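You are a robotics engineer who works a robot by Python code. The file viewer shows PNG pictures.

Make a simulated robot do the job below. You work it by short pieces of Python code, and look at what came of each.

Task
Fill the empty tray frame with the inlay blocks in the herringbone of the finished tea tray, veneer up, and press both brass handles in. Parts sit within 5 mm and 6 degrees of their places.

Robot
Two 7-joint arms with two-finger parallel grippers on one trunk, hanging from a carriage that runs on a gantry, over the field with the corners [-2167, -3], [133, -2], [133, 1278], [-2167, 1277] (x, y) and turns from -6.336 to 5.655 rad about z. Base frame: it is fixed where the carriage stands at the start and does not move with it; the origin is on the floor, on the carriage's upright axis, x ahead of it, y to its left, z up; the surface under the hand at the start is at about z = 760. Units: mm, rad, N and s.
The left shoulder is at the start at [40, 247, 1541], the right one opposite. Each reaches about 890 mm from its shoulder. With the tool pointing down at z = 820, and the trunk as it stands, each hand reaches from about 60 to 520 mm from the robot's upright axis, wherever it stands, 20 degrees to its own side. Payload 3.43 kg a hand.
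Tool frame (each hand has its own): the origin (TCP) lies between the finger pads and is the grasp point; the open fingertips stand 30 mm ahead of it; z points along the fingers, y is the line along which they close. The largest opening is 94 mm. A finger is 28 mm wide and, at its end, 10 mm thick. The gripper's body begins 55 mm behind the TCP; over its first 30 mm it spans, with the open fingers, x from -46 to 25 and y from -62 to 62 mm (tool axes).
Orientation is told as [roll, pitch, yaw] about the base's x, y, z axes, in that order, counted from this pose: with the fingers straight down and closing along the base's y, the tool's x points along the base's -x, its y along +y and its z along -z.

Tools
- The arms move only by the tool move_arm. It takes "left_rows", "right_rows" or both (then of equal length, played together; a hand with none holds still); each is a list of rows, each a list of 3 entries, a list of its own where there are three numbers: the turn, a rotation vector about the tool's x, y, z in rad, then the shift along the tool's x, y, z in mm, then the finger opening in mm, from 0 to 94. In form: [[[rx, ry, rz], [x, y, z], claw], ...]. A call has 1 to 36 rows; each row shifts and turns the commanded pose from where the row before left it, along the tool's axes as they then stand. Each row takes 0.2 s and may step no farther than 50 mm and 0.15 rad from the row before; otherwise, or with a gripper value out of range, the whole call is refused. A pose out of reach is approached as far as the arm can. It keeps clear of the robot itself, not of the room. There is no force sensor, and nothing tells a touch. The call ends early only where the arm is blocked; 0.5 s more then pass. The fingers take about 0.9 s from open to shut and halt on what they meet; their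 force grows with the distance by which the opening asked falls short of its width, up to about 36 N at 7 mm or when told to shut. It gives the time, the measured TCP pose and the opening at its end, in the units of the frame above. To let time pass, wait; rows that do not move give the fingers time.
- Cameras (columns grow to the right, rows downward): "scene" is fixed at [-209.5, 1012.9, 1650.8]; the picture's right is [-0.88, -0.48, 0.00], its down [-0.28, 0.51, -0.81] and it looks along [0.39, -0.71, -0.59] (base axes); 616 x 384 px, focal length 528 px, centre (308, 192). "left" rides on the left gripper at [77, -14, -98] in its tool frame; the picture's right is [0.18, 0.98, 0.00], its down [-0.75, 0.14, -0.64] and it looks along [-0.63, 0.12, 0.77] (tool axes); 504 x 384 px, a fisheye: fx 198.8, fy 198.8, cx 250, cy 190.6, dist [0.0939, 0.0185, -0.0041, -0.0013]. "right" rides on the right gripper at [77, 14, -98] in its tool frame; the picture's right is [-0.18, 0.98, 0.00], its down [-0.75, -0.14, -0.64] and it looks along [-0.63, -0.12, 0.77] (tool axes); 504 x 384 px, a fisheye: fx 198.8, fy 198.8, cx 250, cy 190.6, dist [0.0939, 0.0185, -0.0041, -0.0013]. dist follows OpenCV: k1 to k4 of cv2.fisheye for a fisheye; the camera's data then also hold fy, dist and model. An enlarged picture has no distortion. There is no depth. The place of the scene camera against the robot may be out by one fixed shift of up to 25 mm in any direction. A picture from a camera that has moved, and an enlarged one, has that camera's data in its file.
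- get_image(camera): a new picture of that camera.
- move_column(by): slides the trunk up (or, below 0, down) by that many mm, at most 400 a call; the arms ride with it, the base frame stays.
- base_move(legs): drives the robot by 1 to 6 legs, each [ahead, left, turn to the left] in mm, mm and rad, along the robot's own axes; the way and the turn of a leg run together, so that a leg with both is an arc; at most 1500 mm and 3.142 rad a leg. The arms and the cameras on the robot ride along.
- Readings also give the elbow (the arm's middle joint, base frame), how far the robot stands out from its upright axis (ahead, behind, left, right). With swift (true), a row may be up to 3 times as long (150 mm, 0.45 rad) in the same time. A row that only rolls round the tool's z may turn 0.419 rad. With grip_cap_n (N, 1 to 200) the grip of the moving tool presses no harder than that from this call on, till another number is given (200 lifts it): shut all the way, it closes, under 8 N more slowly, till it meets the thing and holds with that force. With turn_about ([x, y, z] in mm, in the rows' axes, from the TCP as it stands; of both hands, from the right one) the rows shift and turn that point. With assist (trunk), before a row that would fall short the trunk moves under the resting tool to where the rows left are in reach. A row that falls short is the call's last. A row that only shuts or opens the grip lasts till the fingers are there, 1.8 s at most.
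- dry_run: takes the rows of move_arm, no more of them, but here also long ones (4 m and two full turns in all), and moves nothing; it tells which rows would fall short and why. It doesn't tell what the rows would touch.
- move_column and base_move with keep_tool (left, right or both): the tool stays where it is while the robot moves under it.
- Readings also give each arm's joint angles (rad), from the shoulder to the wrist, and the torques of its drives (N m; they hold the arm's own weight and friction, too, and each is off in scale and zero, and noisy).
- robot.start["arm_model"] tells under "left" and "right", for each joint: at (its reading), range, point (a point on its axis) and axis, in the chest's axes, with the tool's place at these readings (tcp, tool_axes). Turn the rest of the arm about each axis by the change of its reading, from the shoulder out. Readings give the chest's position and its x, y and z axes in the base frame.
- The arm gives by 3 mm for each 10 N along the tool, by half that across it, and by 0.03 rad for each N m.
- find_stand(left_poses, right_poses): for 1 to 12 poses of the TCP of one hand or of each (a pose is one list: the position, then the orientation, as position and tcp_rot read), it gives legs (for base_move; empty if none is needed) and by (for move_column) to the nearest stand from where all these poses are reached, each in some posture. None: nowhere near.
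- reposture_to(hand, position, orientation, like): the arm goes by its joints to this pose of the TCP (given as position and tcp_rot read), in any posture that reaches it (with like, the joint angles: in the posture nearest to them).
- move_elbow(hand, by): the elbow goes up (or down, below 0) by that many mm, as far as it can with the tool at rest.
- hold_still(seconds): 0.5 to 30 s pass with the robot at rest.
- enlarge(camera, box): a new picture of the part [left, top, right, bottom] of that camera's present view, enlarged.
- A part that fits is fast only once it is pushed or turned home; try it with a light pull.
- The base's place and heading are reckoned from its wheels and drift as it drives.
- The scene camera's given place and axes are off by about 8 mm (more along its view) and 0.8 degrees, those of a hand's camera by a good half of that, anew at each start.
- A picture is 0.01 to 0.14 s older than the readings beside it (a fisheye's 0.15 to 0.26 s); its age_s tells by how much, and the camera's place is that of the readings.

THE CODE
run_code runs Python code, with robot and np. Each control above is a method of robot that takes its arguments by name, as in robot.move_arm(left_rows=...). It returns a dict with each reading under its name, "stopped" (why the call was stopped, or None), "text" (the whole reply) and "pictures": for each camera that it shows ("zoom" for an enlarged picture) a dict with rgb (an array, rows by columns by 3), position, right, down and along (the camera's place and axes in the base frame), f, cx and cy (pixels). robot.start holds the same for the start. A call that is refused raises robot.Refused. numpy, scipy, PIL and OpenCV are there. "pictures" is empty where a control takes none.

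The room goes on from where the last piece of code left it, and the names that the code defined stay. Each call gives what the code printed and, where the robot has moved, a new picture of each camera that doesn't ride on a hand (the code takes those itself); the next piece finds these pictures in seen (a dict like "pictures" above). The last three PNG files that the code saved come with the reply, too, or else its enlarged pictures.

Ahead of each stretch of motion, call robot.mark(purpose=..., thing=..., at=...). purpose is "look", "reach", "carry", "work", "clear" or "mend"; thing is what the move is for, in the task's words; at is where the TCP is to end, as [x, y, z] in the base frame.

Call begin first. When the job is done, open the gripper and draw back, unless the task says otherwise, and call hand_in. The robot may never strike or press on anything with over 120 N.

Request:
begin()

```text
The code runs in /workdir/runs/start0.
t: 0.0
left_position: [515.2, 253.2, 1090.8]
left_tcp_rot: [-0.001, -0.001, 0.0]
left_gripper_width: 94.1
left_joint angles: [0.279, -0.061, 0.15, 1.543, -0.398, -1.831, 0.258]
left_joint torques: [11.35, -1.22, 1.18, 4.95, 0.07, 0.01, -0.01]
left_elbow: [164.9, 231.3, 1223.9]
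right_position: [614.5, -184.2, 1059.6]
right_tcp_rot: [0.001, -0.001, 0.0]
right_gripper_width: 94.1
right_joint angles: [0.595, -0.07, -0.106, 0.983, 0.14, -1.581, -0.012]
right_joint torques: [21.64, -0.32, -1.76, 10.42, -0.08, 0.18, 0.05]
right_elbow: [256.4, -216.8, 1278.6]
trunk travel left (down, up): [-694.0, 87.0]
robot x, y, heading: [-0.8, 1.0, -0.001]
stands out: [660.0, 94.0, 318.0, 307.0]
chest position: [1.0, 1.0, 1540.4]
chest axes: [[1.0, 0.0, 0.0], [0.0, 1.0, 0.0], [0.0, 0.0, 1.0]]
at 0 s; pictures: scene
```

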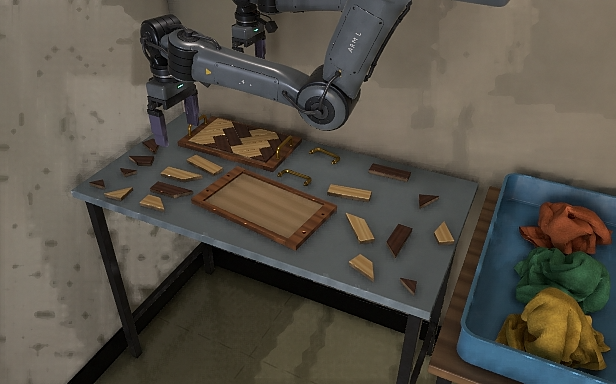

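```python
import json
from PIL import Image
print(robot.start.keys())
print(robot.start['arm_model'])
for k,v in robot.start['pictures'].items():
    print(k,{a:b for a,b in v.items() if a!='rgb'})
P={}
for c in ['left','right']:
    r=robot.get_image(camera=c)
    print(r['text'])
    P[c]=r['pictures'][c]
    print({a:b for a,b in P[c].items() if a!='rgb'})
    Image.fromarray(P[c]['rgb']).resize((1008,768),Image.LANCZOS).save(c+'.png')
r=robot.enlarge(camera='scene',box=[60,100,490,330])
print(r['text'])
z=r['pictures']['zoom'];print(z['rgb'].shape,{a:b for a,b in z.items() if a!='rgb'})
Image.fromarray(z['rgb']).save('z.png')
```

```text
dict_keys(['stopped', 'text', 't', 'left_position', 'left_tcp_rot', 'left_gripper_width', 'left_joint angles', 'left_joint torques', 'left_elbow', 'right_position', 'right_tcp_rot', 'right_gripper_width', 'right_joint angles', 'right_joint torques', 'right_elbow', 'trunk travel left (down, up)', 'robot x, y, heading', 'stands out', 'chest position', 'chest axes', 'pictures', 'arm_model'])
{'left': {'at': [0.27873, -0.06161, 0.1501, 1.54374, -0.39794, -1.83085, 0.25796], 'range': [[-1.15192, 2.96706], [-0.40143, 2.56563], [-2.56563, 2.56563], [0.03491, 2.51327], [-1.46608, 1.46608], [-2.00713, 2.00713], [-3.00197, 3.00197]], 'point': [[40.0, 173.2, 0.0], [40.0, 246.2, 0.0], [67.9, 239.9, -97.5], [162.8, 230.0, -316.9], [442.4, 269.7, -280.0], [515.4, 250.4, -259.9], [515.4, 250.4, -314.9]], 'axis': [[0.0, -1.0, 0.0], [0.9614, 0.0, 0.2751], [-0.2746, 0.0616, 0.9596], [0.127, -0.9869, 0.0997], [-0.2486, 0.0656, 0.9664], [-0.255, -0.9669, 0.0], [0.0, 0.0, 1.0]], 'slides': [False, False, False, False, False, False, False], 'tcp': [515.4, 250.4, -449.9], 'tool_axes': [[-1.0, -0.0001, 0.0], [-0.0001, 1.0, 0.0], [0.0, 0.0, -1.0]]}, 'right':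 {'at': [0.59568, -0.07051, -0.10647, 0.98175, 0.14032, -1.58127, -0.01292], 'range': [[-1.15192, 2.96706], [-0.40143, 2.56563], [-2.56563, 2.56563], [0.03491, 2.51327], [-1.46608, 1.46608], [-2.00713, 2.00713], [-3.00197, 3.00197]], 'point': [[40.0, -173.2, 0.0], [40.0, -246.2, 0.0], [96.9, -239.0, -83.9], [255.2, -219.0, -262.1], [536.3, -183.0, -290.5], [614.4, -184.0, -289.7], [614.4, -184.0, -344.7]], 'axis': [[0.0, -1.0, 0.0], [-0.8278, 0.0, -0.561], [0.5596, 0.0704, -0.8258], [0.1272, -0.9919, 0.0016], [0.0104, -0.0003, -0.9999], [-0.0128, -0.9999, 0.0002], [0.0, -0.0002, -1.0]], 'slides': [False, False, False, False, False, False, False], 'tcp': [614.4, -184.1, -479.7], 'tool_axes': [[-1.0, -0.0001, 0.0], [-0.0001, 1.0, -0.0002], [0.0, -0.0002, -1.0]]}}
scene {'position': array([-209.5, 1012.9, 1650.8]), 'right': array([-0.8763, -0.4818,  0.    ]), 'down': array([-0.2824,  0.5136, -0.8102]), 'along': array([ 0.3904, -0.71  , -0.5861]), 'f': 527.5, 'cx': 308.0, 'cy': 192.0, 'age_s': 0.074}
right {'position': array([ 537.3, -169.2, 1160.1]), 'right': array([ 1.839e-01,  9.829e-01, -5.000e-04]), 'down': array([ 0.753 , -0.1405,  0.6428]), 'along': array([ 0.6318, -0.1186, -0.766 ]), 'f': 198.8, 'cx': 250.0, 'cy': 190.6, 'fy': 198.8, 'dist': array([ 0.0939,  0.0185, -0.0041, -0.0013]), 'model': 'fisheye', 'age_s': 0.163}
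left {'position': array([ 438.5,  237.1, 1188.6]), 'right': array([-1.839e-01,  9.829e-01,  1.000e-04]), 'down': array([0.7527, 0.1408, 0.6431]), 'along': array([ 0.6321,  0.1184, -0.7657]), 'f': 198.8, 'cx': 250.0, 'cy': 190.6, 'fy': 198.8, 'dist': array([ 0.0939,  0.0185, -0.0041, -0.0013]), 'model': 'fisheye', 'age_s': 0.19}
taken
{'position': array([ 438.5,  237.1, 1188.6]), 'right': array([-1.839e-01,  9.829e-01,  1.000e-04]), 'down': array([0.7527, 0.1408, 0.6431]), 'along': array([ 0.6321,  0.1184, -0.7657]), 'f': 198.8, 'cx': 250.0, 'cy': 190.6, 'fy': 198.8, 'dist': array([ 0.0939,  0.0185, -0.0041, -0.0013]), 'model': 'fisheye', 'age_s': 0.19}
taken
{'position': array([ 537.3, -169.2, 1160.1]), 'right': array([ 1.839e-01,  9.829e-01, -5.000e-04]), 'down': array([ 0.753 , -0.1405,  0.6428]), 'along': array([ 0.6318, -0.1186, -0.766 ]), 'f': 198.8, 'cx': 250.0, 'cy': 190.6, 'fy': 198.8, 'dist': array([ 0.0939,  0.0185, -0.0041, -0.0013]), 'model': 'fisheye', 'age_s': 0.163}
1.43 times; it has an f, cx and cy of its own
(384, 616, 3) {'position': array([-209.5, 1012.9, 1650.8]), 'right': array([-0.8763, -0.4818,  0.    ]), 'down': array([-0.2824,  0.5136, -0.8102]), 'along': array([ 0.3904, -0.71  , -0.5861]), 'f': 755.7, 'cx': 355.3, 'cy': 159.1, 'age_s': 0.074}
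at 0 s; pictures: left.png, right.png, z.png
```

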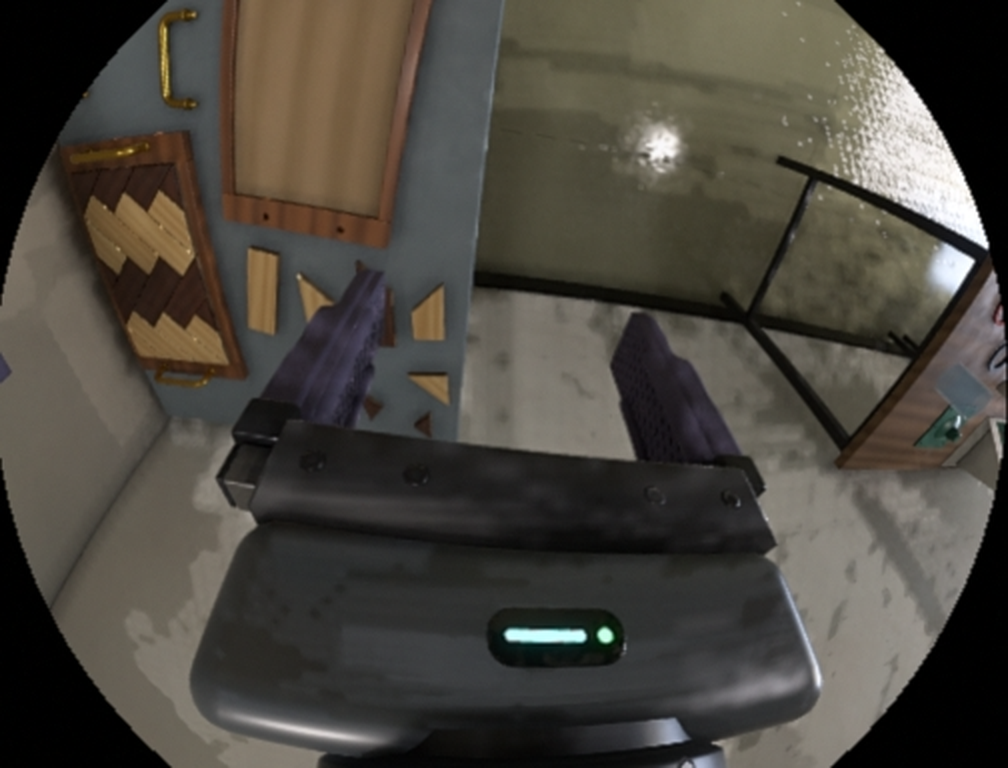

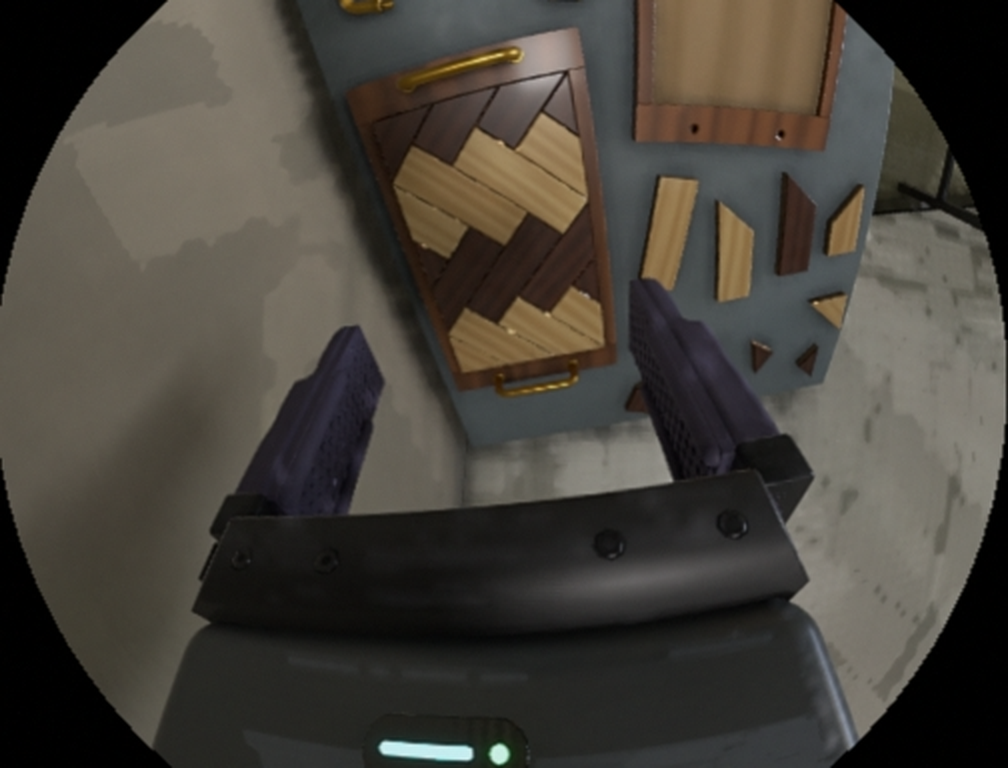

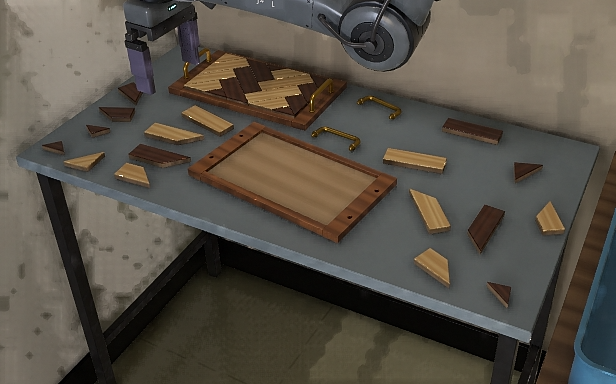

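```python
import cv2
from scipy.spatial.transform import Rotation as Rot
def proj(cam,X):
    X=np.asarray(X,float); d=X-cam['position']
    x=d@cam['right']; y=d@cam['down']; z=d@cam['along']
    if cam.get('model')=='fisheye':
        r=np.hypot(x,y)+1e-12; th=np.arctan2(r,z); k=cam['dist']
        td=th*(1+k[0]*th**2+k[1]*th**4+k[2]*th**6+k[3]*th**8)
        return np.stack([cam['cx']+cam['f']*td*x/r, cam['cy']+cam.get('fy',cam['f'])*td*y/r],-1)
    z=np.where(z>1e-6,z,1e-6)
    return np.stack([cam['cx']+cam['f']*x/z, cam['cy']+cam['f']*y/z],-1)
def ray(cam,uv):
    uv=np.asarray(uv,float)
    a=(uv[...,0]-cam['cx'])/cam['f']; b=(uv[...,1]-cam['cy'])/cam['f']
    if cam.get('model')=='fisheye':
        td=np.hypot(a,b)+1e-12; th=td.copy(); k=cam['dist']
        for _ in range(20):
            f=th*(1+k[0]*th**2+k[1]*th**4+k[2]*th**6+k[3]*th**8)-td
            df=1+3*k[0]*th**2+5*k[1]*th**4+7*k[2]*th**6+9*k[3]*th**8
            th=th-f/df
        x=np.sin(th)*a/td;y=np.sin(th)*b/td;z=np.cos(th)
    else: x,y,z=a,b,np.ones_like(a)
    d=x[...,None]*cam['right']+y[...,None]*cam['down']+z[...,None]*cam['along']
    return d/np.linalg.norm(d,axis=-1,keepdims=True)
def onz(cam,uv,z):
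    d=ray(cam,uv); t=(z-cam['position'][2])/d[...,2]
    return cam['position']+d*t[...,None]
def ortho(cam,z,x0,x1,y0,y1,s=2.0,interp=cv2.INTER_CUBIC):
    # picture: x to the right, y up
    xs=x0+np.arange(int((x1-x0)*s))/s; ys=y1-np.arange(int((y1-y0)*s))/s
    X,Y=np.meshgrid(xs,ys); uv=proj(cam,np.stack([X,Y,np.full_like(X,z)],-1)).astype(np.float32)
    return cv2.remap(cam['rgb'],uv[...,0],uv[...,1],interp)
def grid(im,x0,x1,y0,y1,s,step=50):
    im=im.copy()
    for x in np.arange(np.ceil(x0/step)*step,x1,step):
        u=int((x-x0)*s); cv2.line(im,(u,0),(u,8),(255,255,0),1); cv2.putText(im,str(int(x)),(u-12,20),0,0.38,(255,255,0),1)
        for y in np.arange(np.ceil(y0/step)*step,y1,step):
            cv2.drawMarker(im,(u,int((y1-y)*s)),(0,255,255),cv2.MARKER_CROSS,5,1)
    for y in np.arange(np.ceil(y0/step)*step,y1,step):
        v=int((y1-y)*s); cv2.line(im,(0,v),(8,v),(255,255,0),1); cv2.putText(im,str(int(y)),(10,v+4),0,0.38,(255,255,0),1)
    return im
def save(im,n): Image.fromarray(im).save(n)
SC=robot.start['pictures']['scene']
Z0={}
def zoom(cam,box): return robot.enlarge(camera=cam,box=[float(b) for b in box])['pictures']['zoom']
box=(-200,950,-450,350)
save(grid(ortho(z,765,*box,1.2),*box,1.2),'o1.png')
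box=(100,950,-450,350)
save(grid(ortho(P['left'],765,*box,1.2),*box,1.2),'o2.png')
save(grid(ortho(P['right'],765,*box,1.2),*box,1.2),'o3.png')
```

```text
at 0 s; pictures: o1.png, o2.png, o3.png
```

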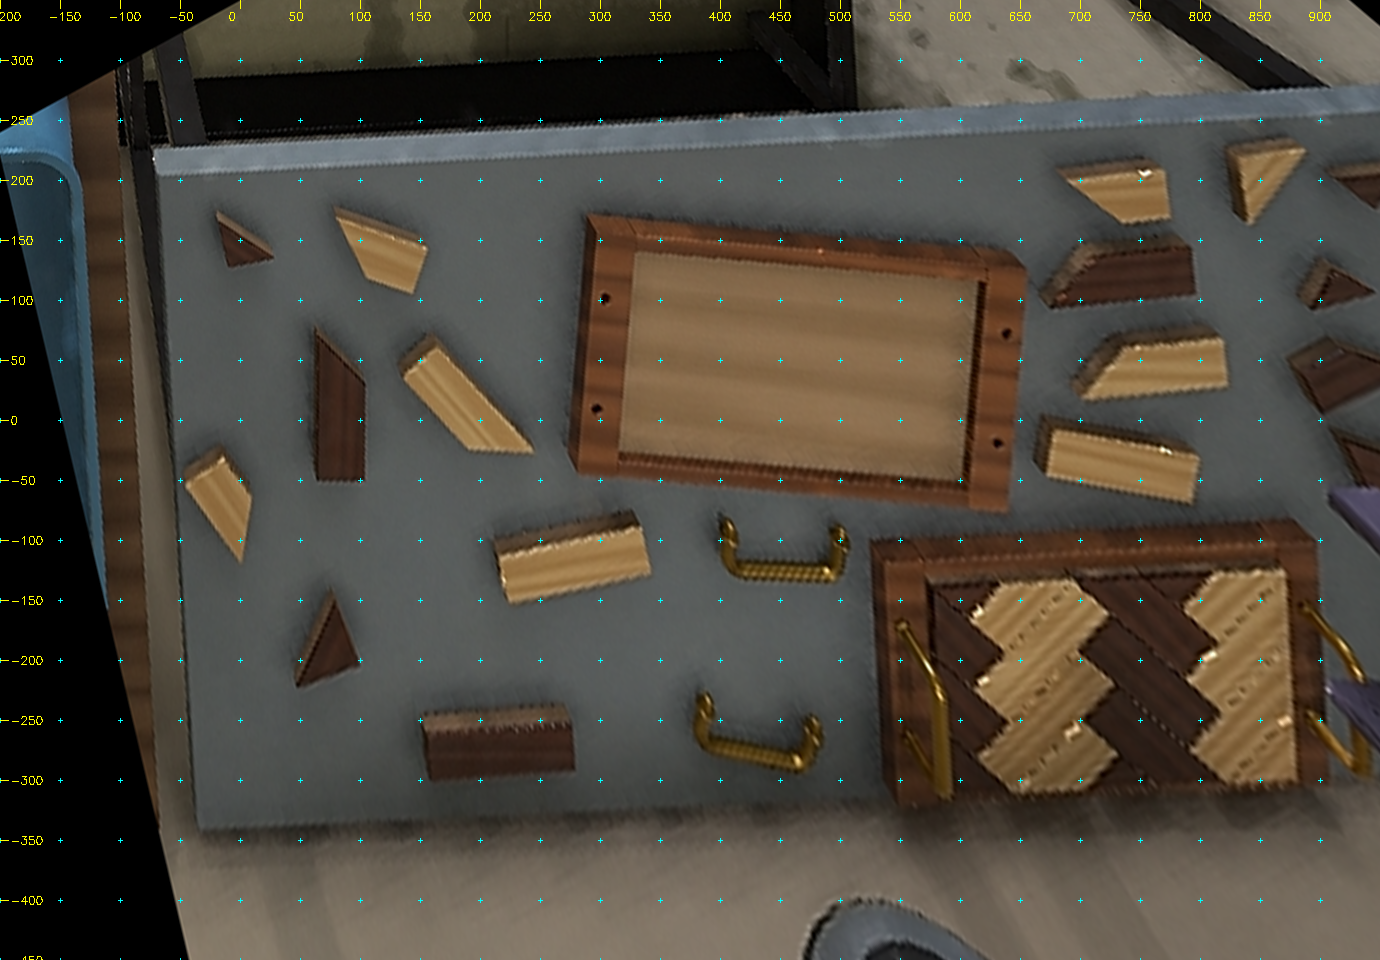

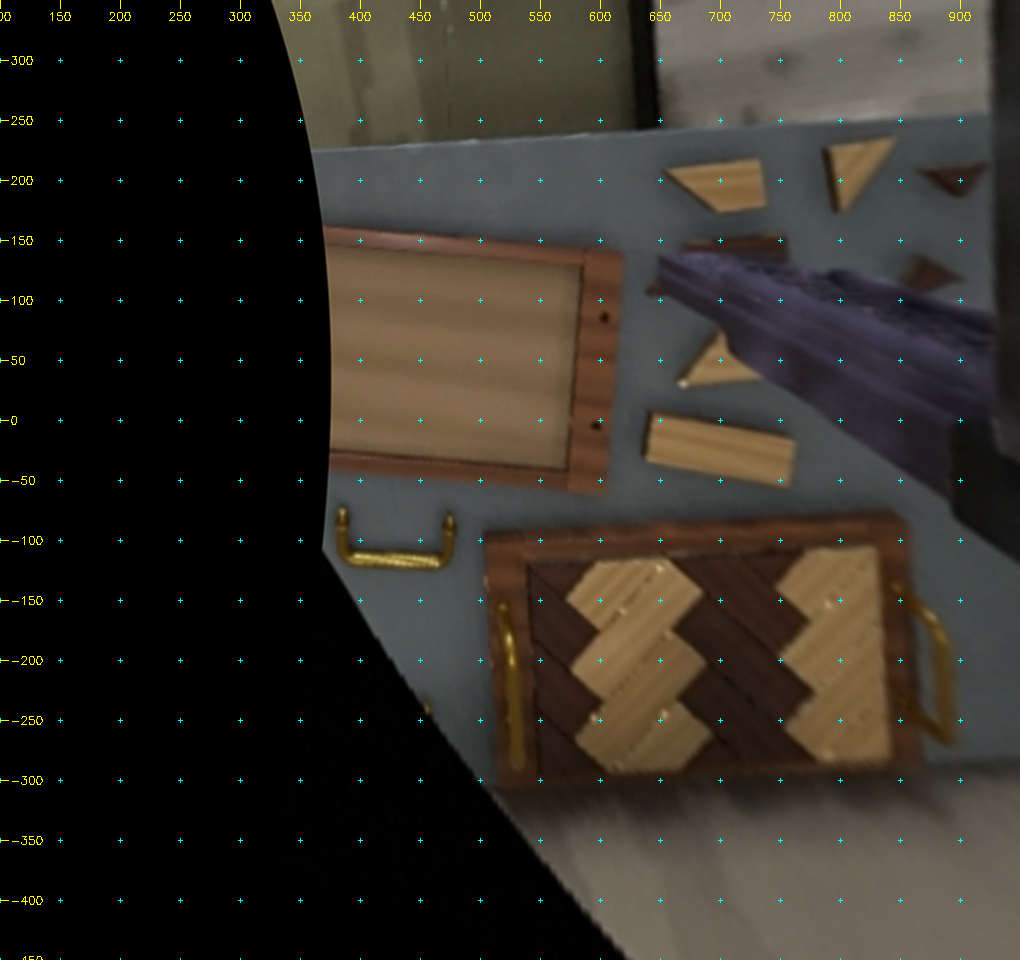

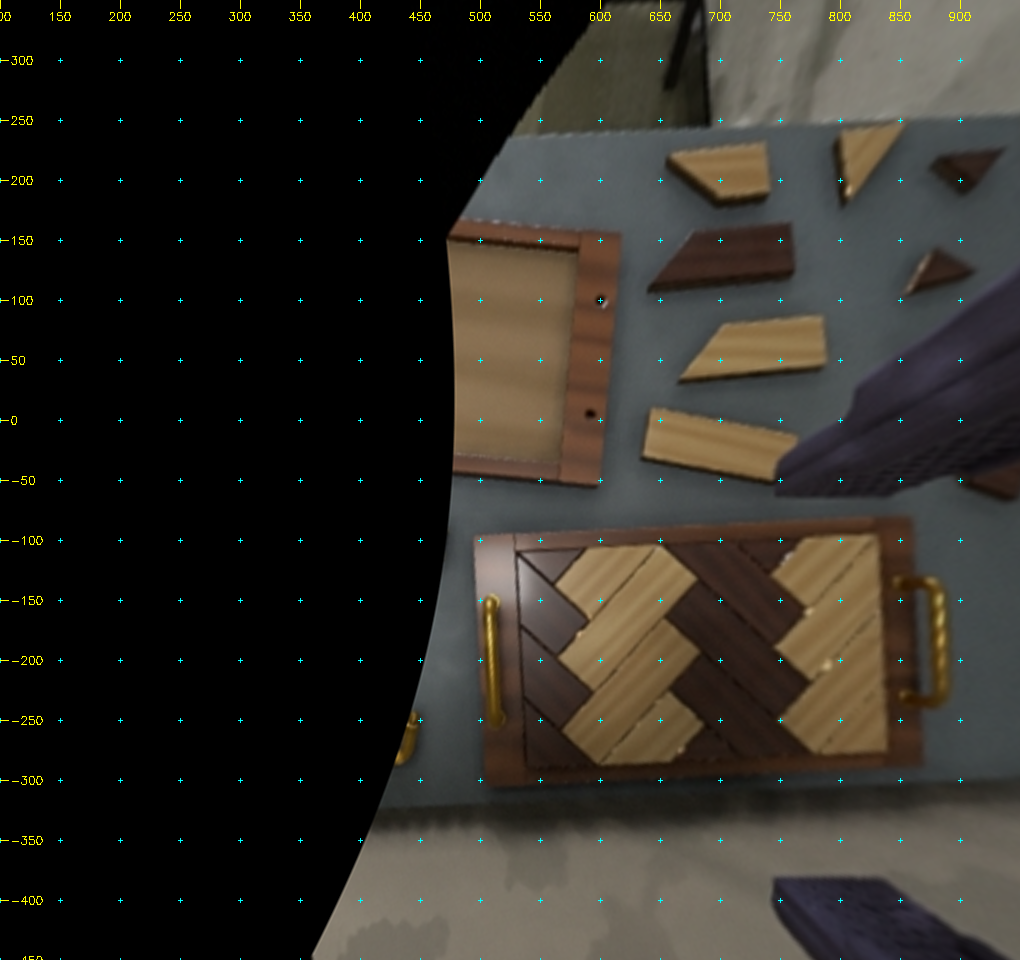

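```python
zr=zoom('right',[160,5,330,205]); print(zr['rgb'].shape,{a:b for a,b in zr.items() if a!='rgb'})
save(cv2.resize(zr['rgb'],None,fx=2,fy=2,interpolation=cv2.INTER_CUBIC),'a.png')
Z0['model_r']=zr
zs=zoom('scene',[165,105,315,185]);Z0['model_s']=zs
save(cv2.resize(zs['rgb'],None,fx=2,fy=2,interpolation=cv2.INTER_CUBIC),'b.png')
zs=zoom('scene',[75,125,230,220]);Z0['far_s']=zs
save(cv2.resize(zs['rgb'],None,fx=2,fy=2,interpolation=cv2.INTER_CUBIC),'c.png')
```

```text
(504, 504, 3) {'position': array([ 537.3, -169.2, 1160.1]), 'right': array([ 1.839e-01,  9.829e-01, -5.000e-04]), 'down': array([ 0.753 , -0.1405,  0.6428]), 'along': array([ 0.6318, -0.1186, -0.766 ]), 'f': 379.8, 'cx': 265.9, 'cy': 474.9, 'age_s': 0.163}
at 0 s; pictures: a.png, b.png, c.png
```

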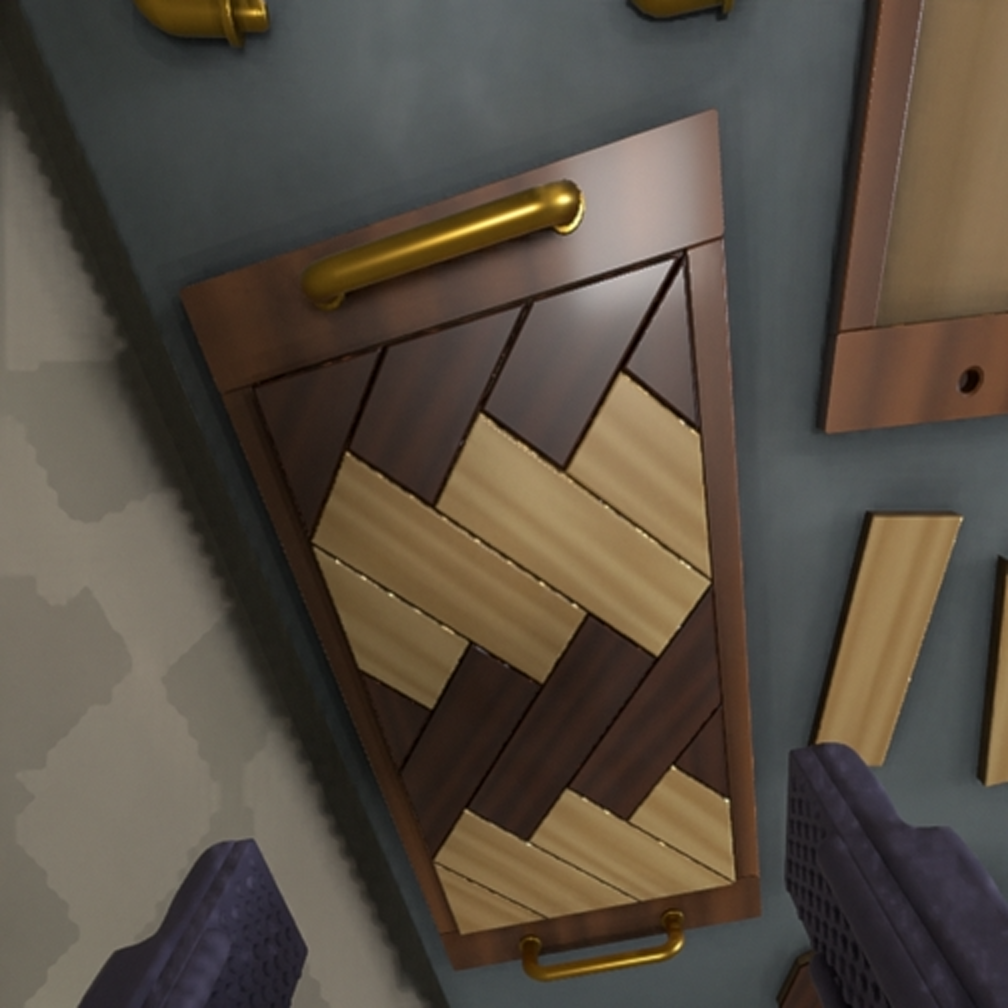

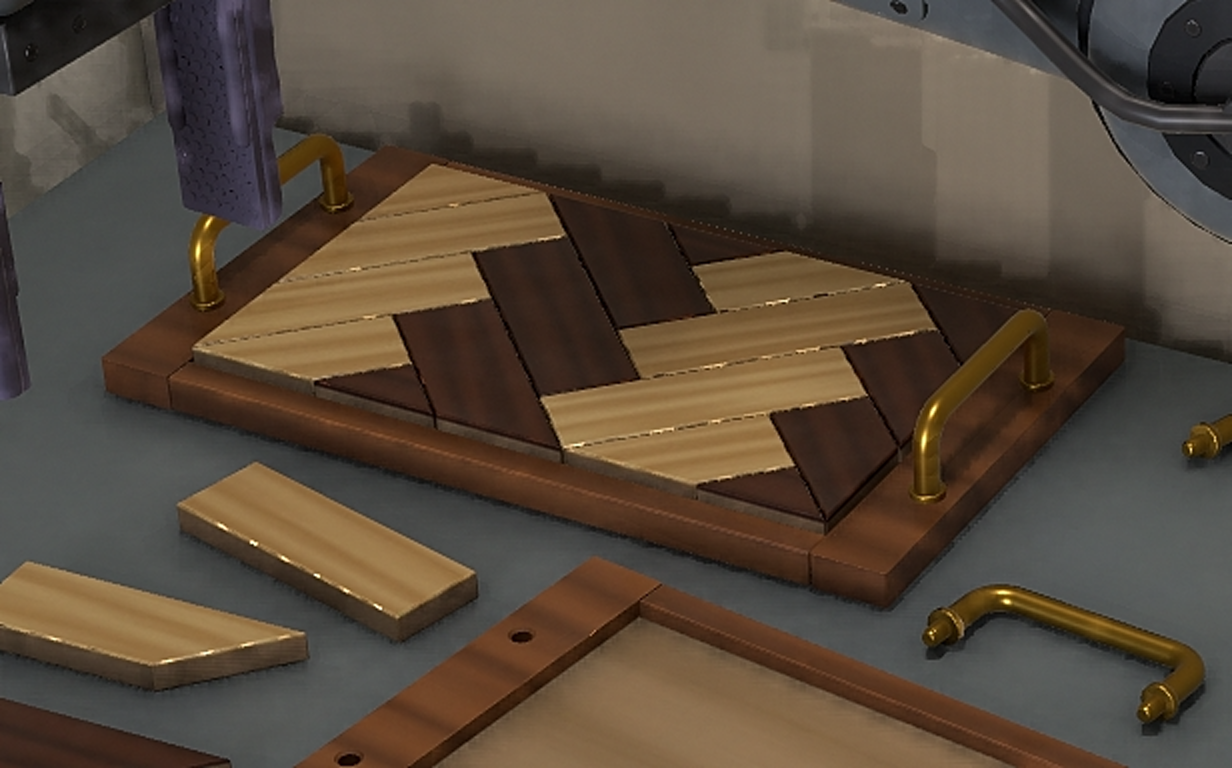

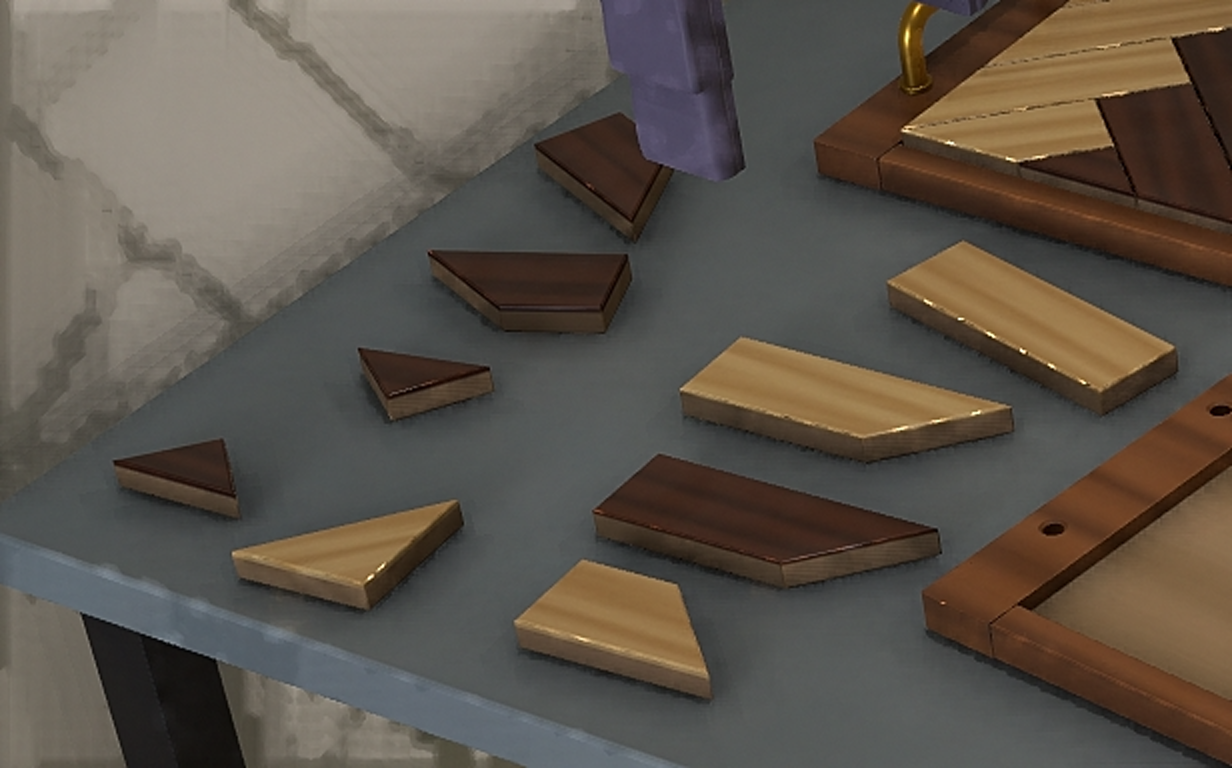

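```python
zs=zoom('scene',[320,155,470,250]);Z0['near1_s']=zs
save(cv2.resize(zs['rgb'],None,fx=2,fy=2,interpolation=cv2.INTER_CUBIC),'a.png')
zs=zoom('scene',[320,205,470,300]);Z0['near2_s']=zs
save(cv2.resize(zs['rgb'],None,fx=2,fy=2,interpolation=cv2.INTER_CUBIC),'b.png')
zs=zoom('scene',[185,142,355,252]);Z0['frame_s']=zs
save(cv2.resize(zs['rgb'],None,fx=2,fy=2,interpolation=cv2.INTER_CUBIC),'c.png')
```

```text
at 0 s; pictures: a.png, b.png, c.png
```

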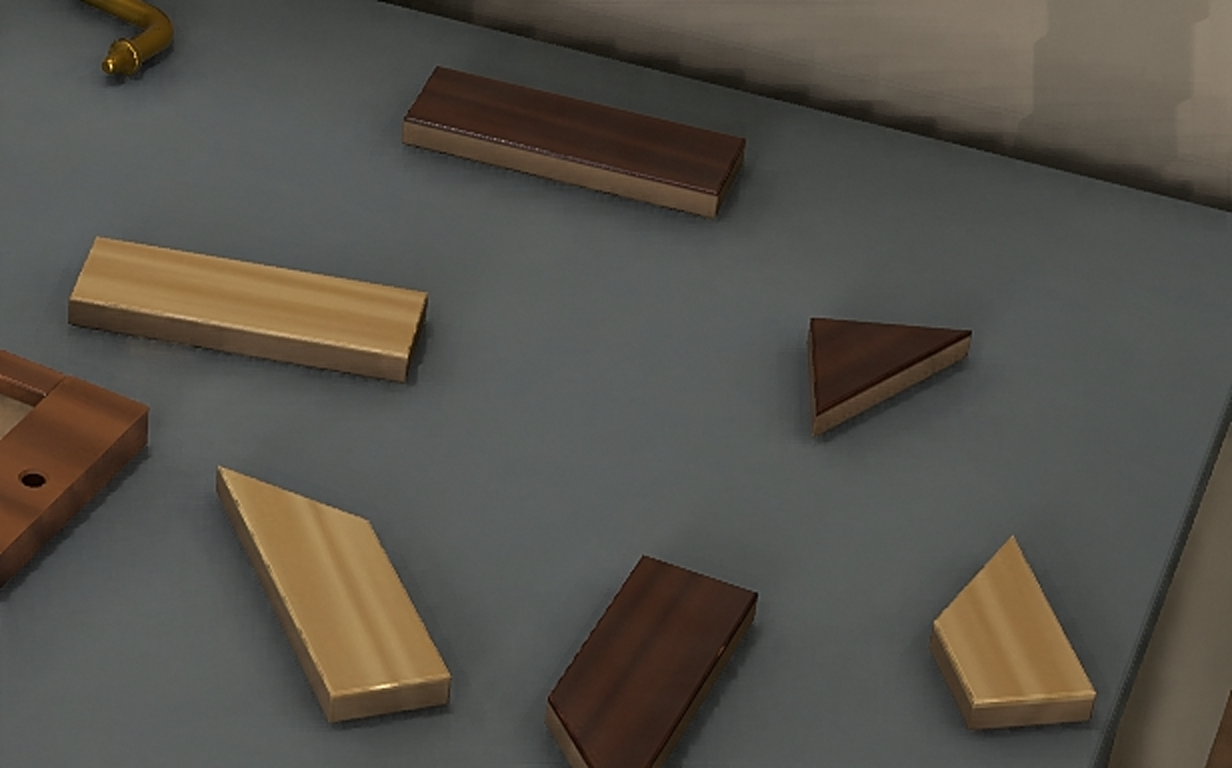

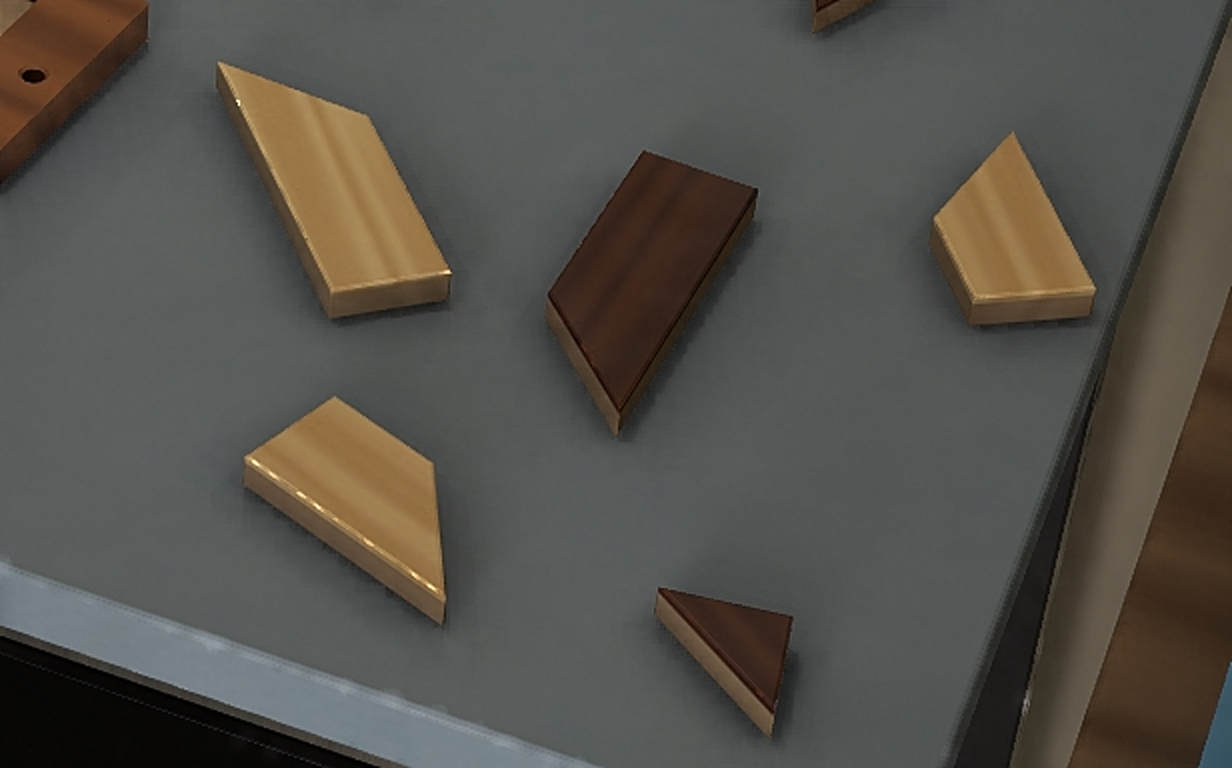

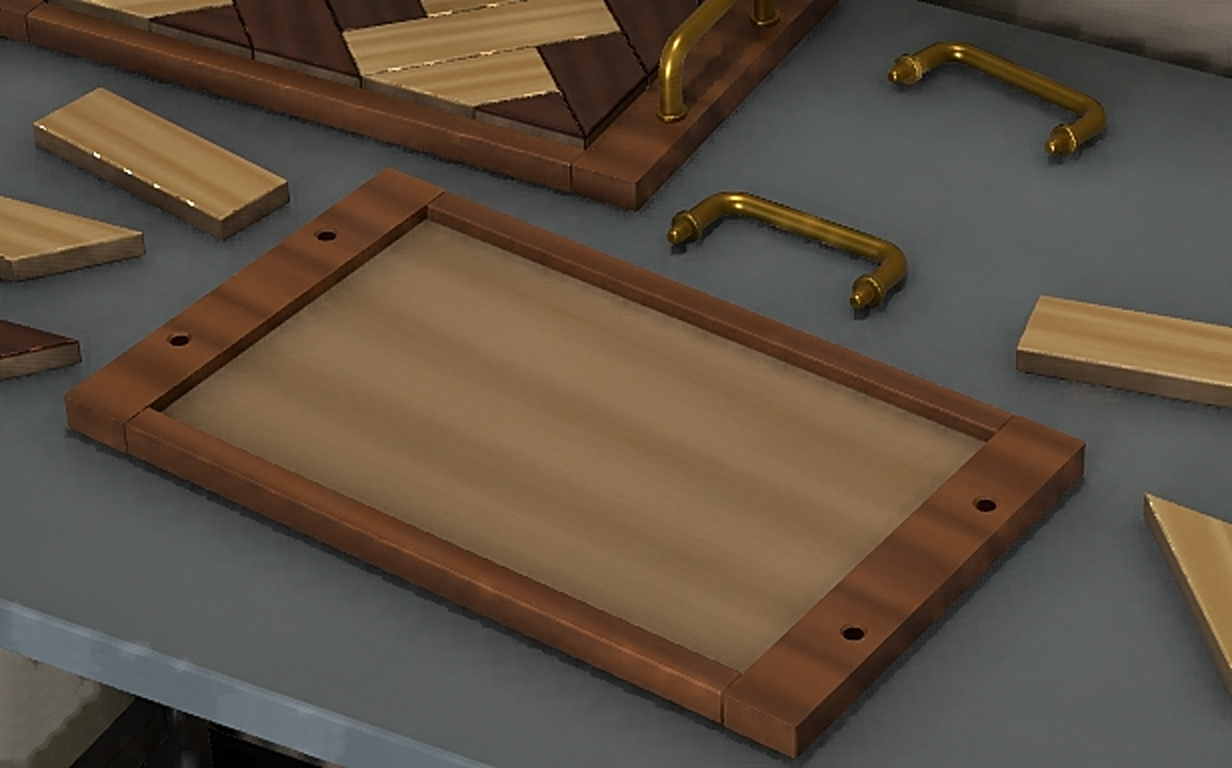

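```python
box=(480,880,-310,-60)
zr2=zoom('right',[190,20,310,140]); zr3=zoom('right',[205,95,315,205])
Z0['model_r2']=zr2;Z0['model_r3']=zr3
save(grid(ortho(Z0['model_r'],782,*box,3.5),*box,3.5),'o1.png')
save(grid(ortho(zr2,782,*box,3.5),*box,3.5),'o2.png')
box=(500,900,-310,-60)
save(grid(ortho(Z0['model_s'],782,*box,3.5),*box,3.5),'o3.png')
print(zr2['f'],zr3['f'])
```

```text
624.5 842.2
at 0 s; pictures: o1.png, o2.png, o3.png
```

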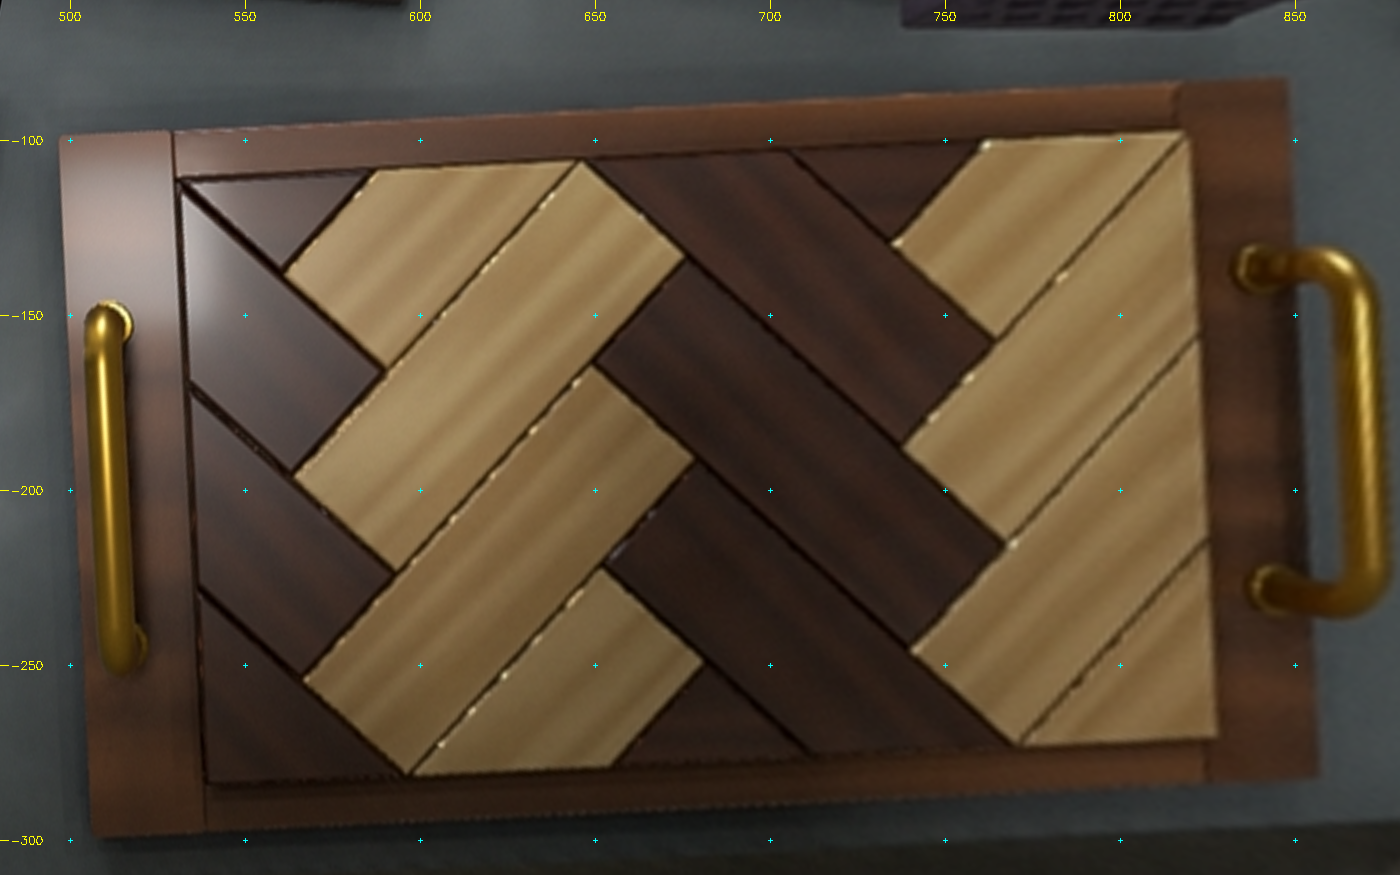

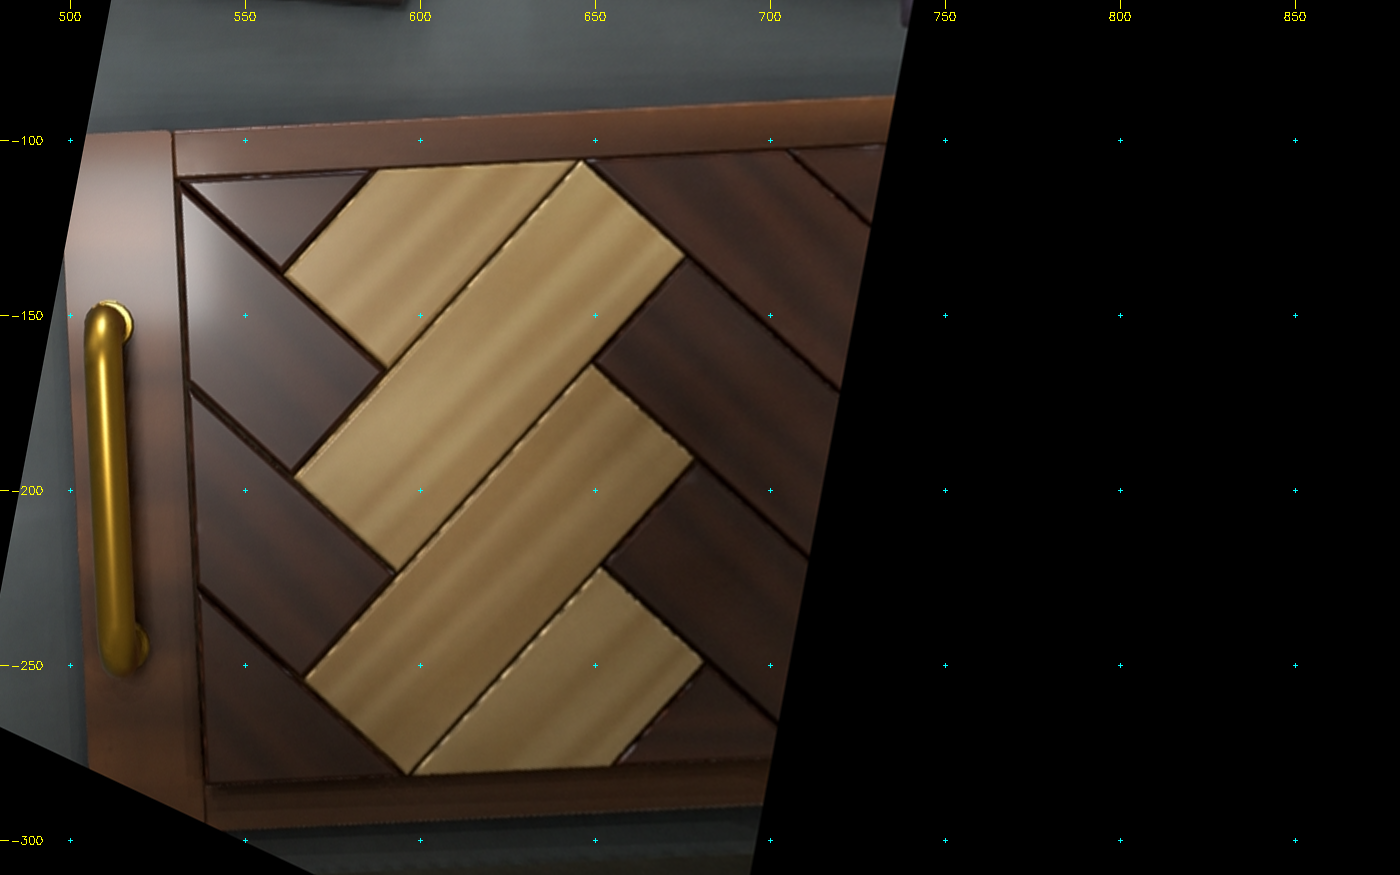

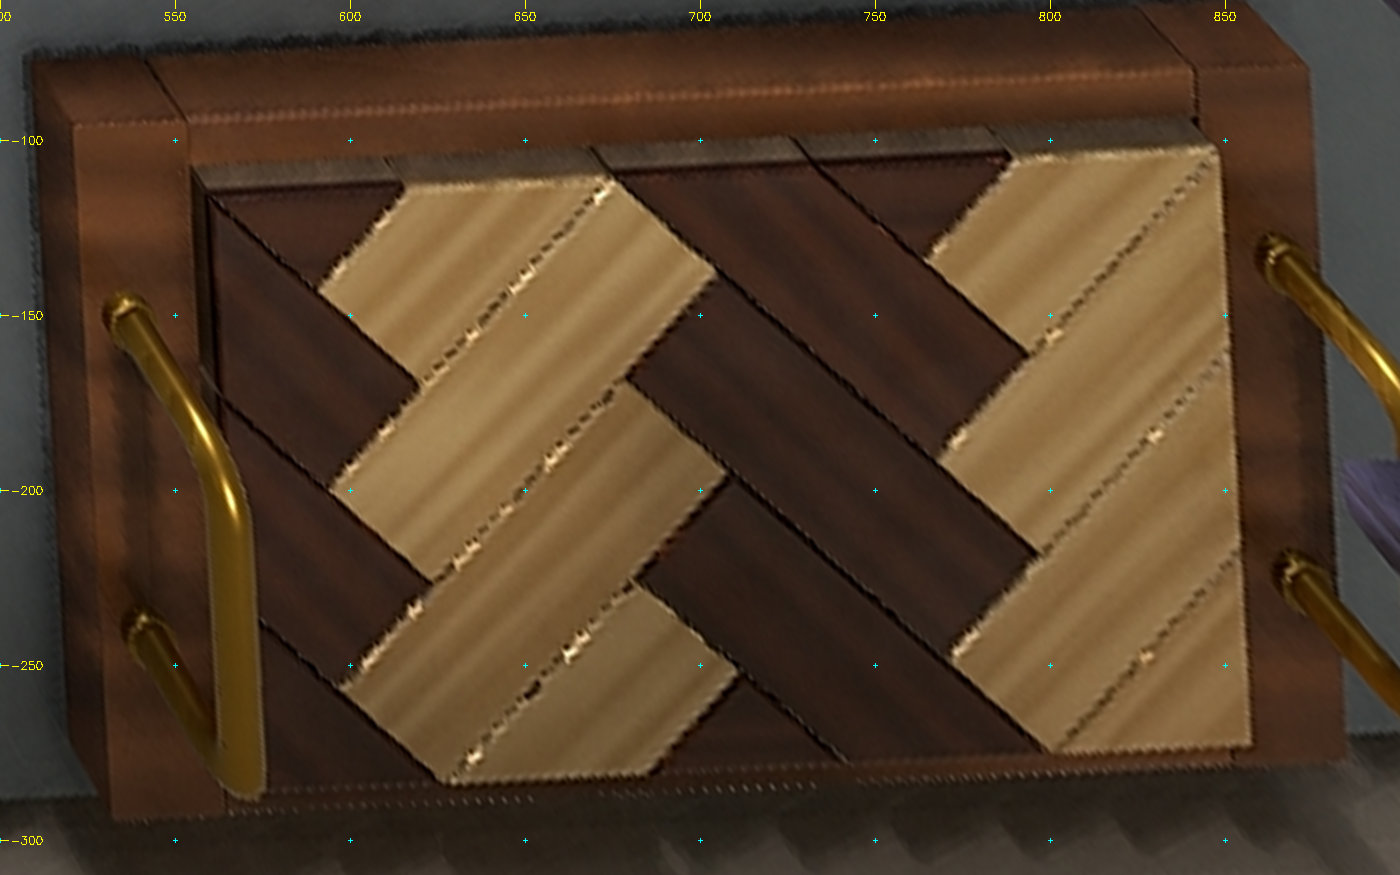

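```python
from scipy.optimize import least_squares
AM=robot.start['arm_model']
def rv(v): return Rot.from_rotvec(v).as_matrix()
def Rz(a): return np.array([[np.cos(a),-np.sin(a),0],[np.sin(a),np.cos(a),0],[0,0,1.]])
def rod(a,t):
    K=np.array([[0,-a[2],a[1]],[a[2],0,-a[0]],[-a[1],a[0],0]]); return np.eye(3)+np.sin(t)*K+(1-np.cos(t))*K@K
AMn={h:{k:np.array(v,float) for k,v in AM[h].items()} for h in AM}
for h in AMn: AMn[h]['axis']/=np.linalg.norm(AMn[h]['axis'],axis=1,keepdims=True)
def fk(h,q,full=False):
    m=AMn[h]; R=np.eye(3); t=np.zeros(3); pts=[];axs=[]
    for i in range(7):
        p=m['point'][i]; pts.append(R@p+t); axs.append(R@m['axis'][i])
        Ri=rod(m['axis'][i],q[i]-m['at'][i]); t=R@(p-Ri@p)+t; R=R@Ri
    pos=R@m['tcp']+t; Rt=R@m['tool_axes'].T
    return (pos,Rt,np.array(pts),np.array(axs)) if full else (pos,Rt)
R0=np.diag([-1.,1,-1])
def Rtool(rpy): return Rot.from_euler('xyz',rpy).as_matrix()@R0
def ik(h,p,R,q0=None,margin=0.08,iters=80):
    m=AMn[h]; lo=m['range'][:,0]+margin; hi=m['range'][:,1]-margin
    q=np.clip(m['at'].copy() if q0 is None else np.array(q0,float),lo,hi)
    for it in range(iters):
        pos,Rt,pts,axs=fk(h,q,True)
        e=np.r_[(p-pos)/300,Rot.from_matrix(R@Rt.T).as_rotvec()]
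        if np.linalg.norm(e)<1e-3: break
        J=np.vstack([np.cross(axs,pos-pts).T/300,axs.T])
        W=np.ones(7)
        for _ in range(3):
            Jw=J*W; dq=W*(Jw.T@np.linalg.solve(Jw@Jw.T+1e-3*np.eye(6),e))
            bad=((q<=lo+1e-9)&(dq<0))|((q>=hi-1e-9)&(dq>0))
            if not bad.any(): break
            W[bad]=0
        dq*=min(1,0.3/max(1e-9,np.abs(dq).max())); q=np.clip(q+dq,lo,hi)
    return q,np.linalg.norm(e)
pts={'tri_a':(-10,145),'st_a':(100,140),'st_b':(-30,-60),'dlt':(70,5),'llt':(170,15),'lr':(260,-110),'dmt':(55,-180),'dr':(195,-260),
 'h1':(430,-110),'h2':(410,-270),'f1':(320,140),'f2':(305,-15),'f3':(570,125),'f4':(560,-35),'lst':(705,205),'lmt':(805,220),'t2':(890,210),'t3':(870,120),'ds1':(890,55),'ds2':(920,-35)}
def test(h,bx,by,hd,cz,z=800):
    out=[]
    for n,(x,y) in pts.items():
        p=Rz(-hd)@(np.array([x,y,z])-[bx,by,cz])
        yaw=np.arctan2(p[1]-(247 if h=='left' else -247),p[0])*0.6
        q,e=ik(h,p,Rz(yaw)@R0)
        if e>3e-3: out.append(n)
    return out
import time
t0=time.time()
for hd in [-1.57,-1.3,-1.9]:
  for by in [300,360,420]:
    for cz in [1200,1280,1360]:
        print(hd,by,cz,test('left',130,by,hd,cz))
print(time.time()-t0)
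```

```text
-1.57 300 1200 ['tri_a', 'st_a', 'dlt', 'llt', 'lr', 'h1', 'f1', 'f2', 'f3', 'f4', 'lst', 'lmt']
-1.57 300 1280 []
-1.57 300 1360 ['ds2']
-1.57 360 1200 ['tri_a', 'st_a', 'st_b', 'dlt', 'llt', 'lr', 'dmt', 'h1', 'f1', 'f2', 'f3', 'f4', 'lst', 'lmt']
-1.57 360 1280 ['st_b', 'ds2']
-1.57 360 1360 ['st_b', 'dmt', 'dr', 'ds2']
-1.57 420 1200 ['tri_a', 'st_a', 'st_b', 'dlt', 'llt', 'dmt', 'h1', 'f1', 'f2', 'f3', 'f4', 'lst', 'lmt', 'ds2']
-1.57 420 1280 ['st_b', 'dmt', 'dr', 'h2', 'ds2']
-1.57 420 1360 ['st_b', 'dmt', 'dr', 'h2', 'ds1', 'ds2']
-1.3 300 1200 ['tri_a', 'st_a', 'st_b', 'dlt', 'llt', 'lr', 'dmt', 'dr', 'h1', 'f1', 'f2', 'f3', 'f4', 'lst', 'lmt']
-1.3 300 1280 ['st_b', 'dmt', 'dr', 'ds2']
-1.3 300 1360 ['st_b', 'dmt', 'dr', 'ds2']
-1.3 360 1200 ['tri_a', 'st_a', 'st_b', 'dlt', 'llt', 'dmt', 'dr', 'f1', 'f2', 'f3', 'f4', 'lst', 'lmt', 'ds2']
-1.3 360 1280 ['st_b', 'dmt', 'dr', 'h2', 'ds2']
-1.3 360 1360 ['st_b', 'dmt', 'dr', 'h2', 'ds1', 'ds2']
-1.3 420 1200 ['tri_a', 'st_a', 'st_b', 'dlt', 'llt', 'dmt', 'dr', 'h2', 'f1', 'f2', 'f3', 'lst', 'lmt', 'ds2']
-1.3 420 1280 ['st_b', 'dlt', 'dmt', 'dr', 'h2', 'ds1', 'ds2']
-1.3 420 1360 ['st_b', 'dlt', 'dmt', 'dr', 'h2', 'ds1', 'ds2']
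-1.9 300 1200 ['tri_a', 'st_a', 'st_b', 'dlt', 'llt', 'lr', 'dmt', 'dr', 'h1', 'h2', 'f1', 'f2', 'f3', 'f4', 'lst', 'lmt']
-1.9 300 1280 []
-1.9 300 1360 ['ds2']
-1.9 360 1200 ['tri_a', 'st_a', 'st_b', 'dlt', 'llt', 'lr', 'h1', 'f1', 'f2', 'f3', 'f4', 'lst', 'lmt']
-1.9 360 1280 []
-1.9 360 1360 ['ds2']
-1.9 420 1200 ['tri_a', 'st_a', 'dlt', 'llt', 'lr', 'h1', 'f1', 'f2', 'f3', 'f4', 'lst', 'lmt']
-1.9 420 1280 ['ds2']
-1.9 420 1360 ['ds2']
4.006763935089111
at 0 s; pictures: none, as the robot has not moved
```

```python
def zoom_at(name,X,half,cam=None):
    cam=cam or robot.get_image(camera=name)['pictures'][name]
    u,v=proj(cam,np.array(X,float))
    asp=384/616 if name=='scene' else 1
    W=616 if name=='scene' else 504
    b=[max(0,u-half),max(0,v-half*asp),min(W,u+half),min(384,v+half*asp)]
    return zoom(name,b)
def up(c,k=2): return cv2.resize(c['rgb'],None,fx=k,fy=k,interpolation=cv2.INTER_CUBIC)
z1=zoom_at('right',(585,-170,782),25,P['right']);print(z1['f'],z1['rgb'].shape)
save(up(z1),'a.png')
z2=zoom_at('scene',(450,-110,765),45,SC);print(z2['f']);Z0['h1_s']=z2
save(up(z2),'b.png')
z3=zoom_at('scene',(560,-170,790),45,SC);Z0['mh_s']=z3
save(up(z3),'c.png')
Z0['h2_s']=zoom_at('scene',(430,-260,765),45,SC)
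Z0['frame_l']=zoom('left',[100,0,230,130]);Z0['far_l']=zoom('left',[110,110,240,240]);Z0['far_r']=zoom('right',[310,70,440,210]);Z0['frame_r']=zoom('right',[310,0,430,90])
```

```text
1523.1 (504, 504, 3)
3610.6
at 0 s; pictures: a.png, b.png, c.png
```

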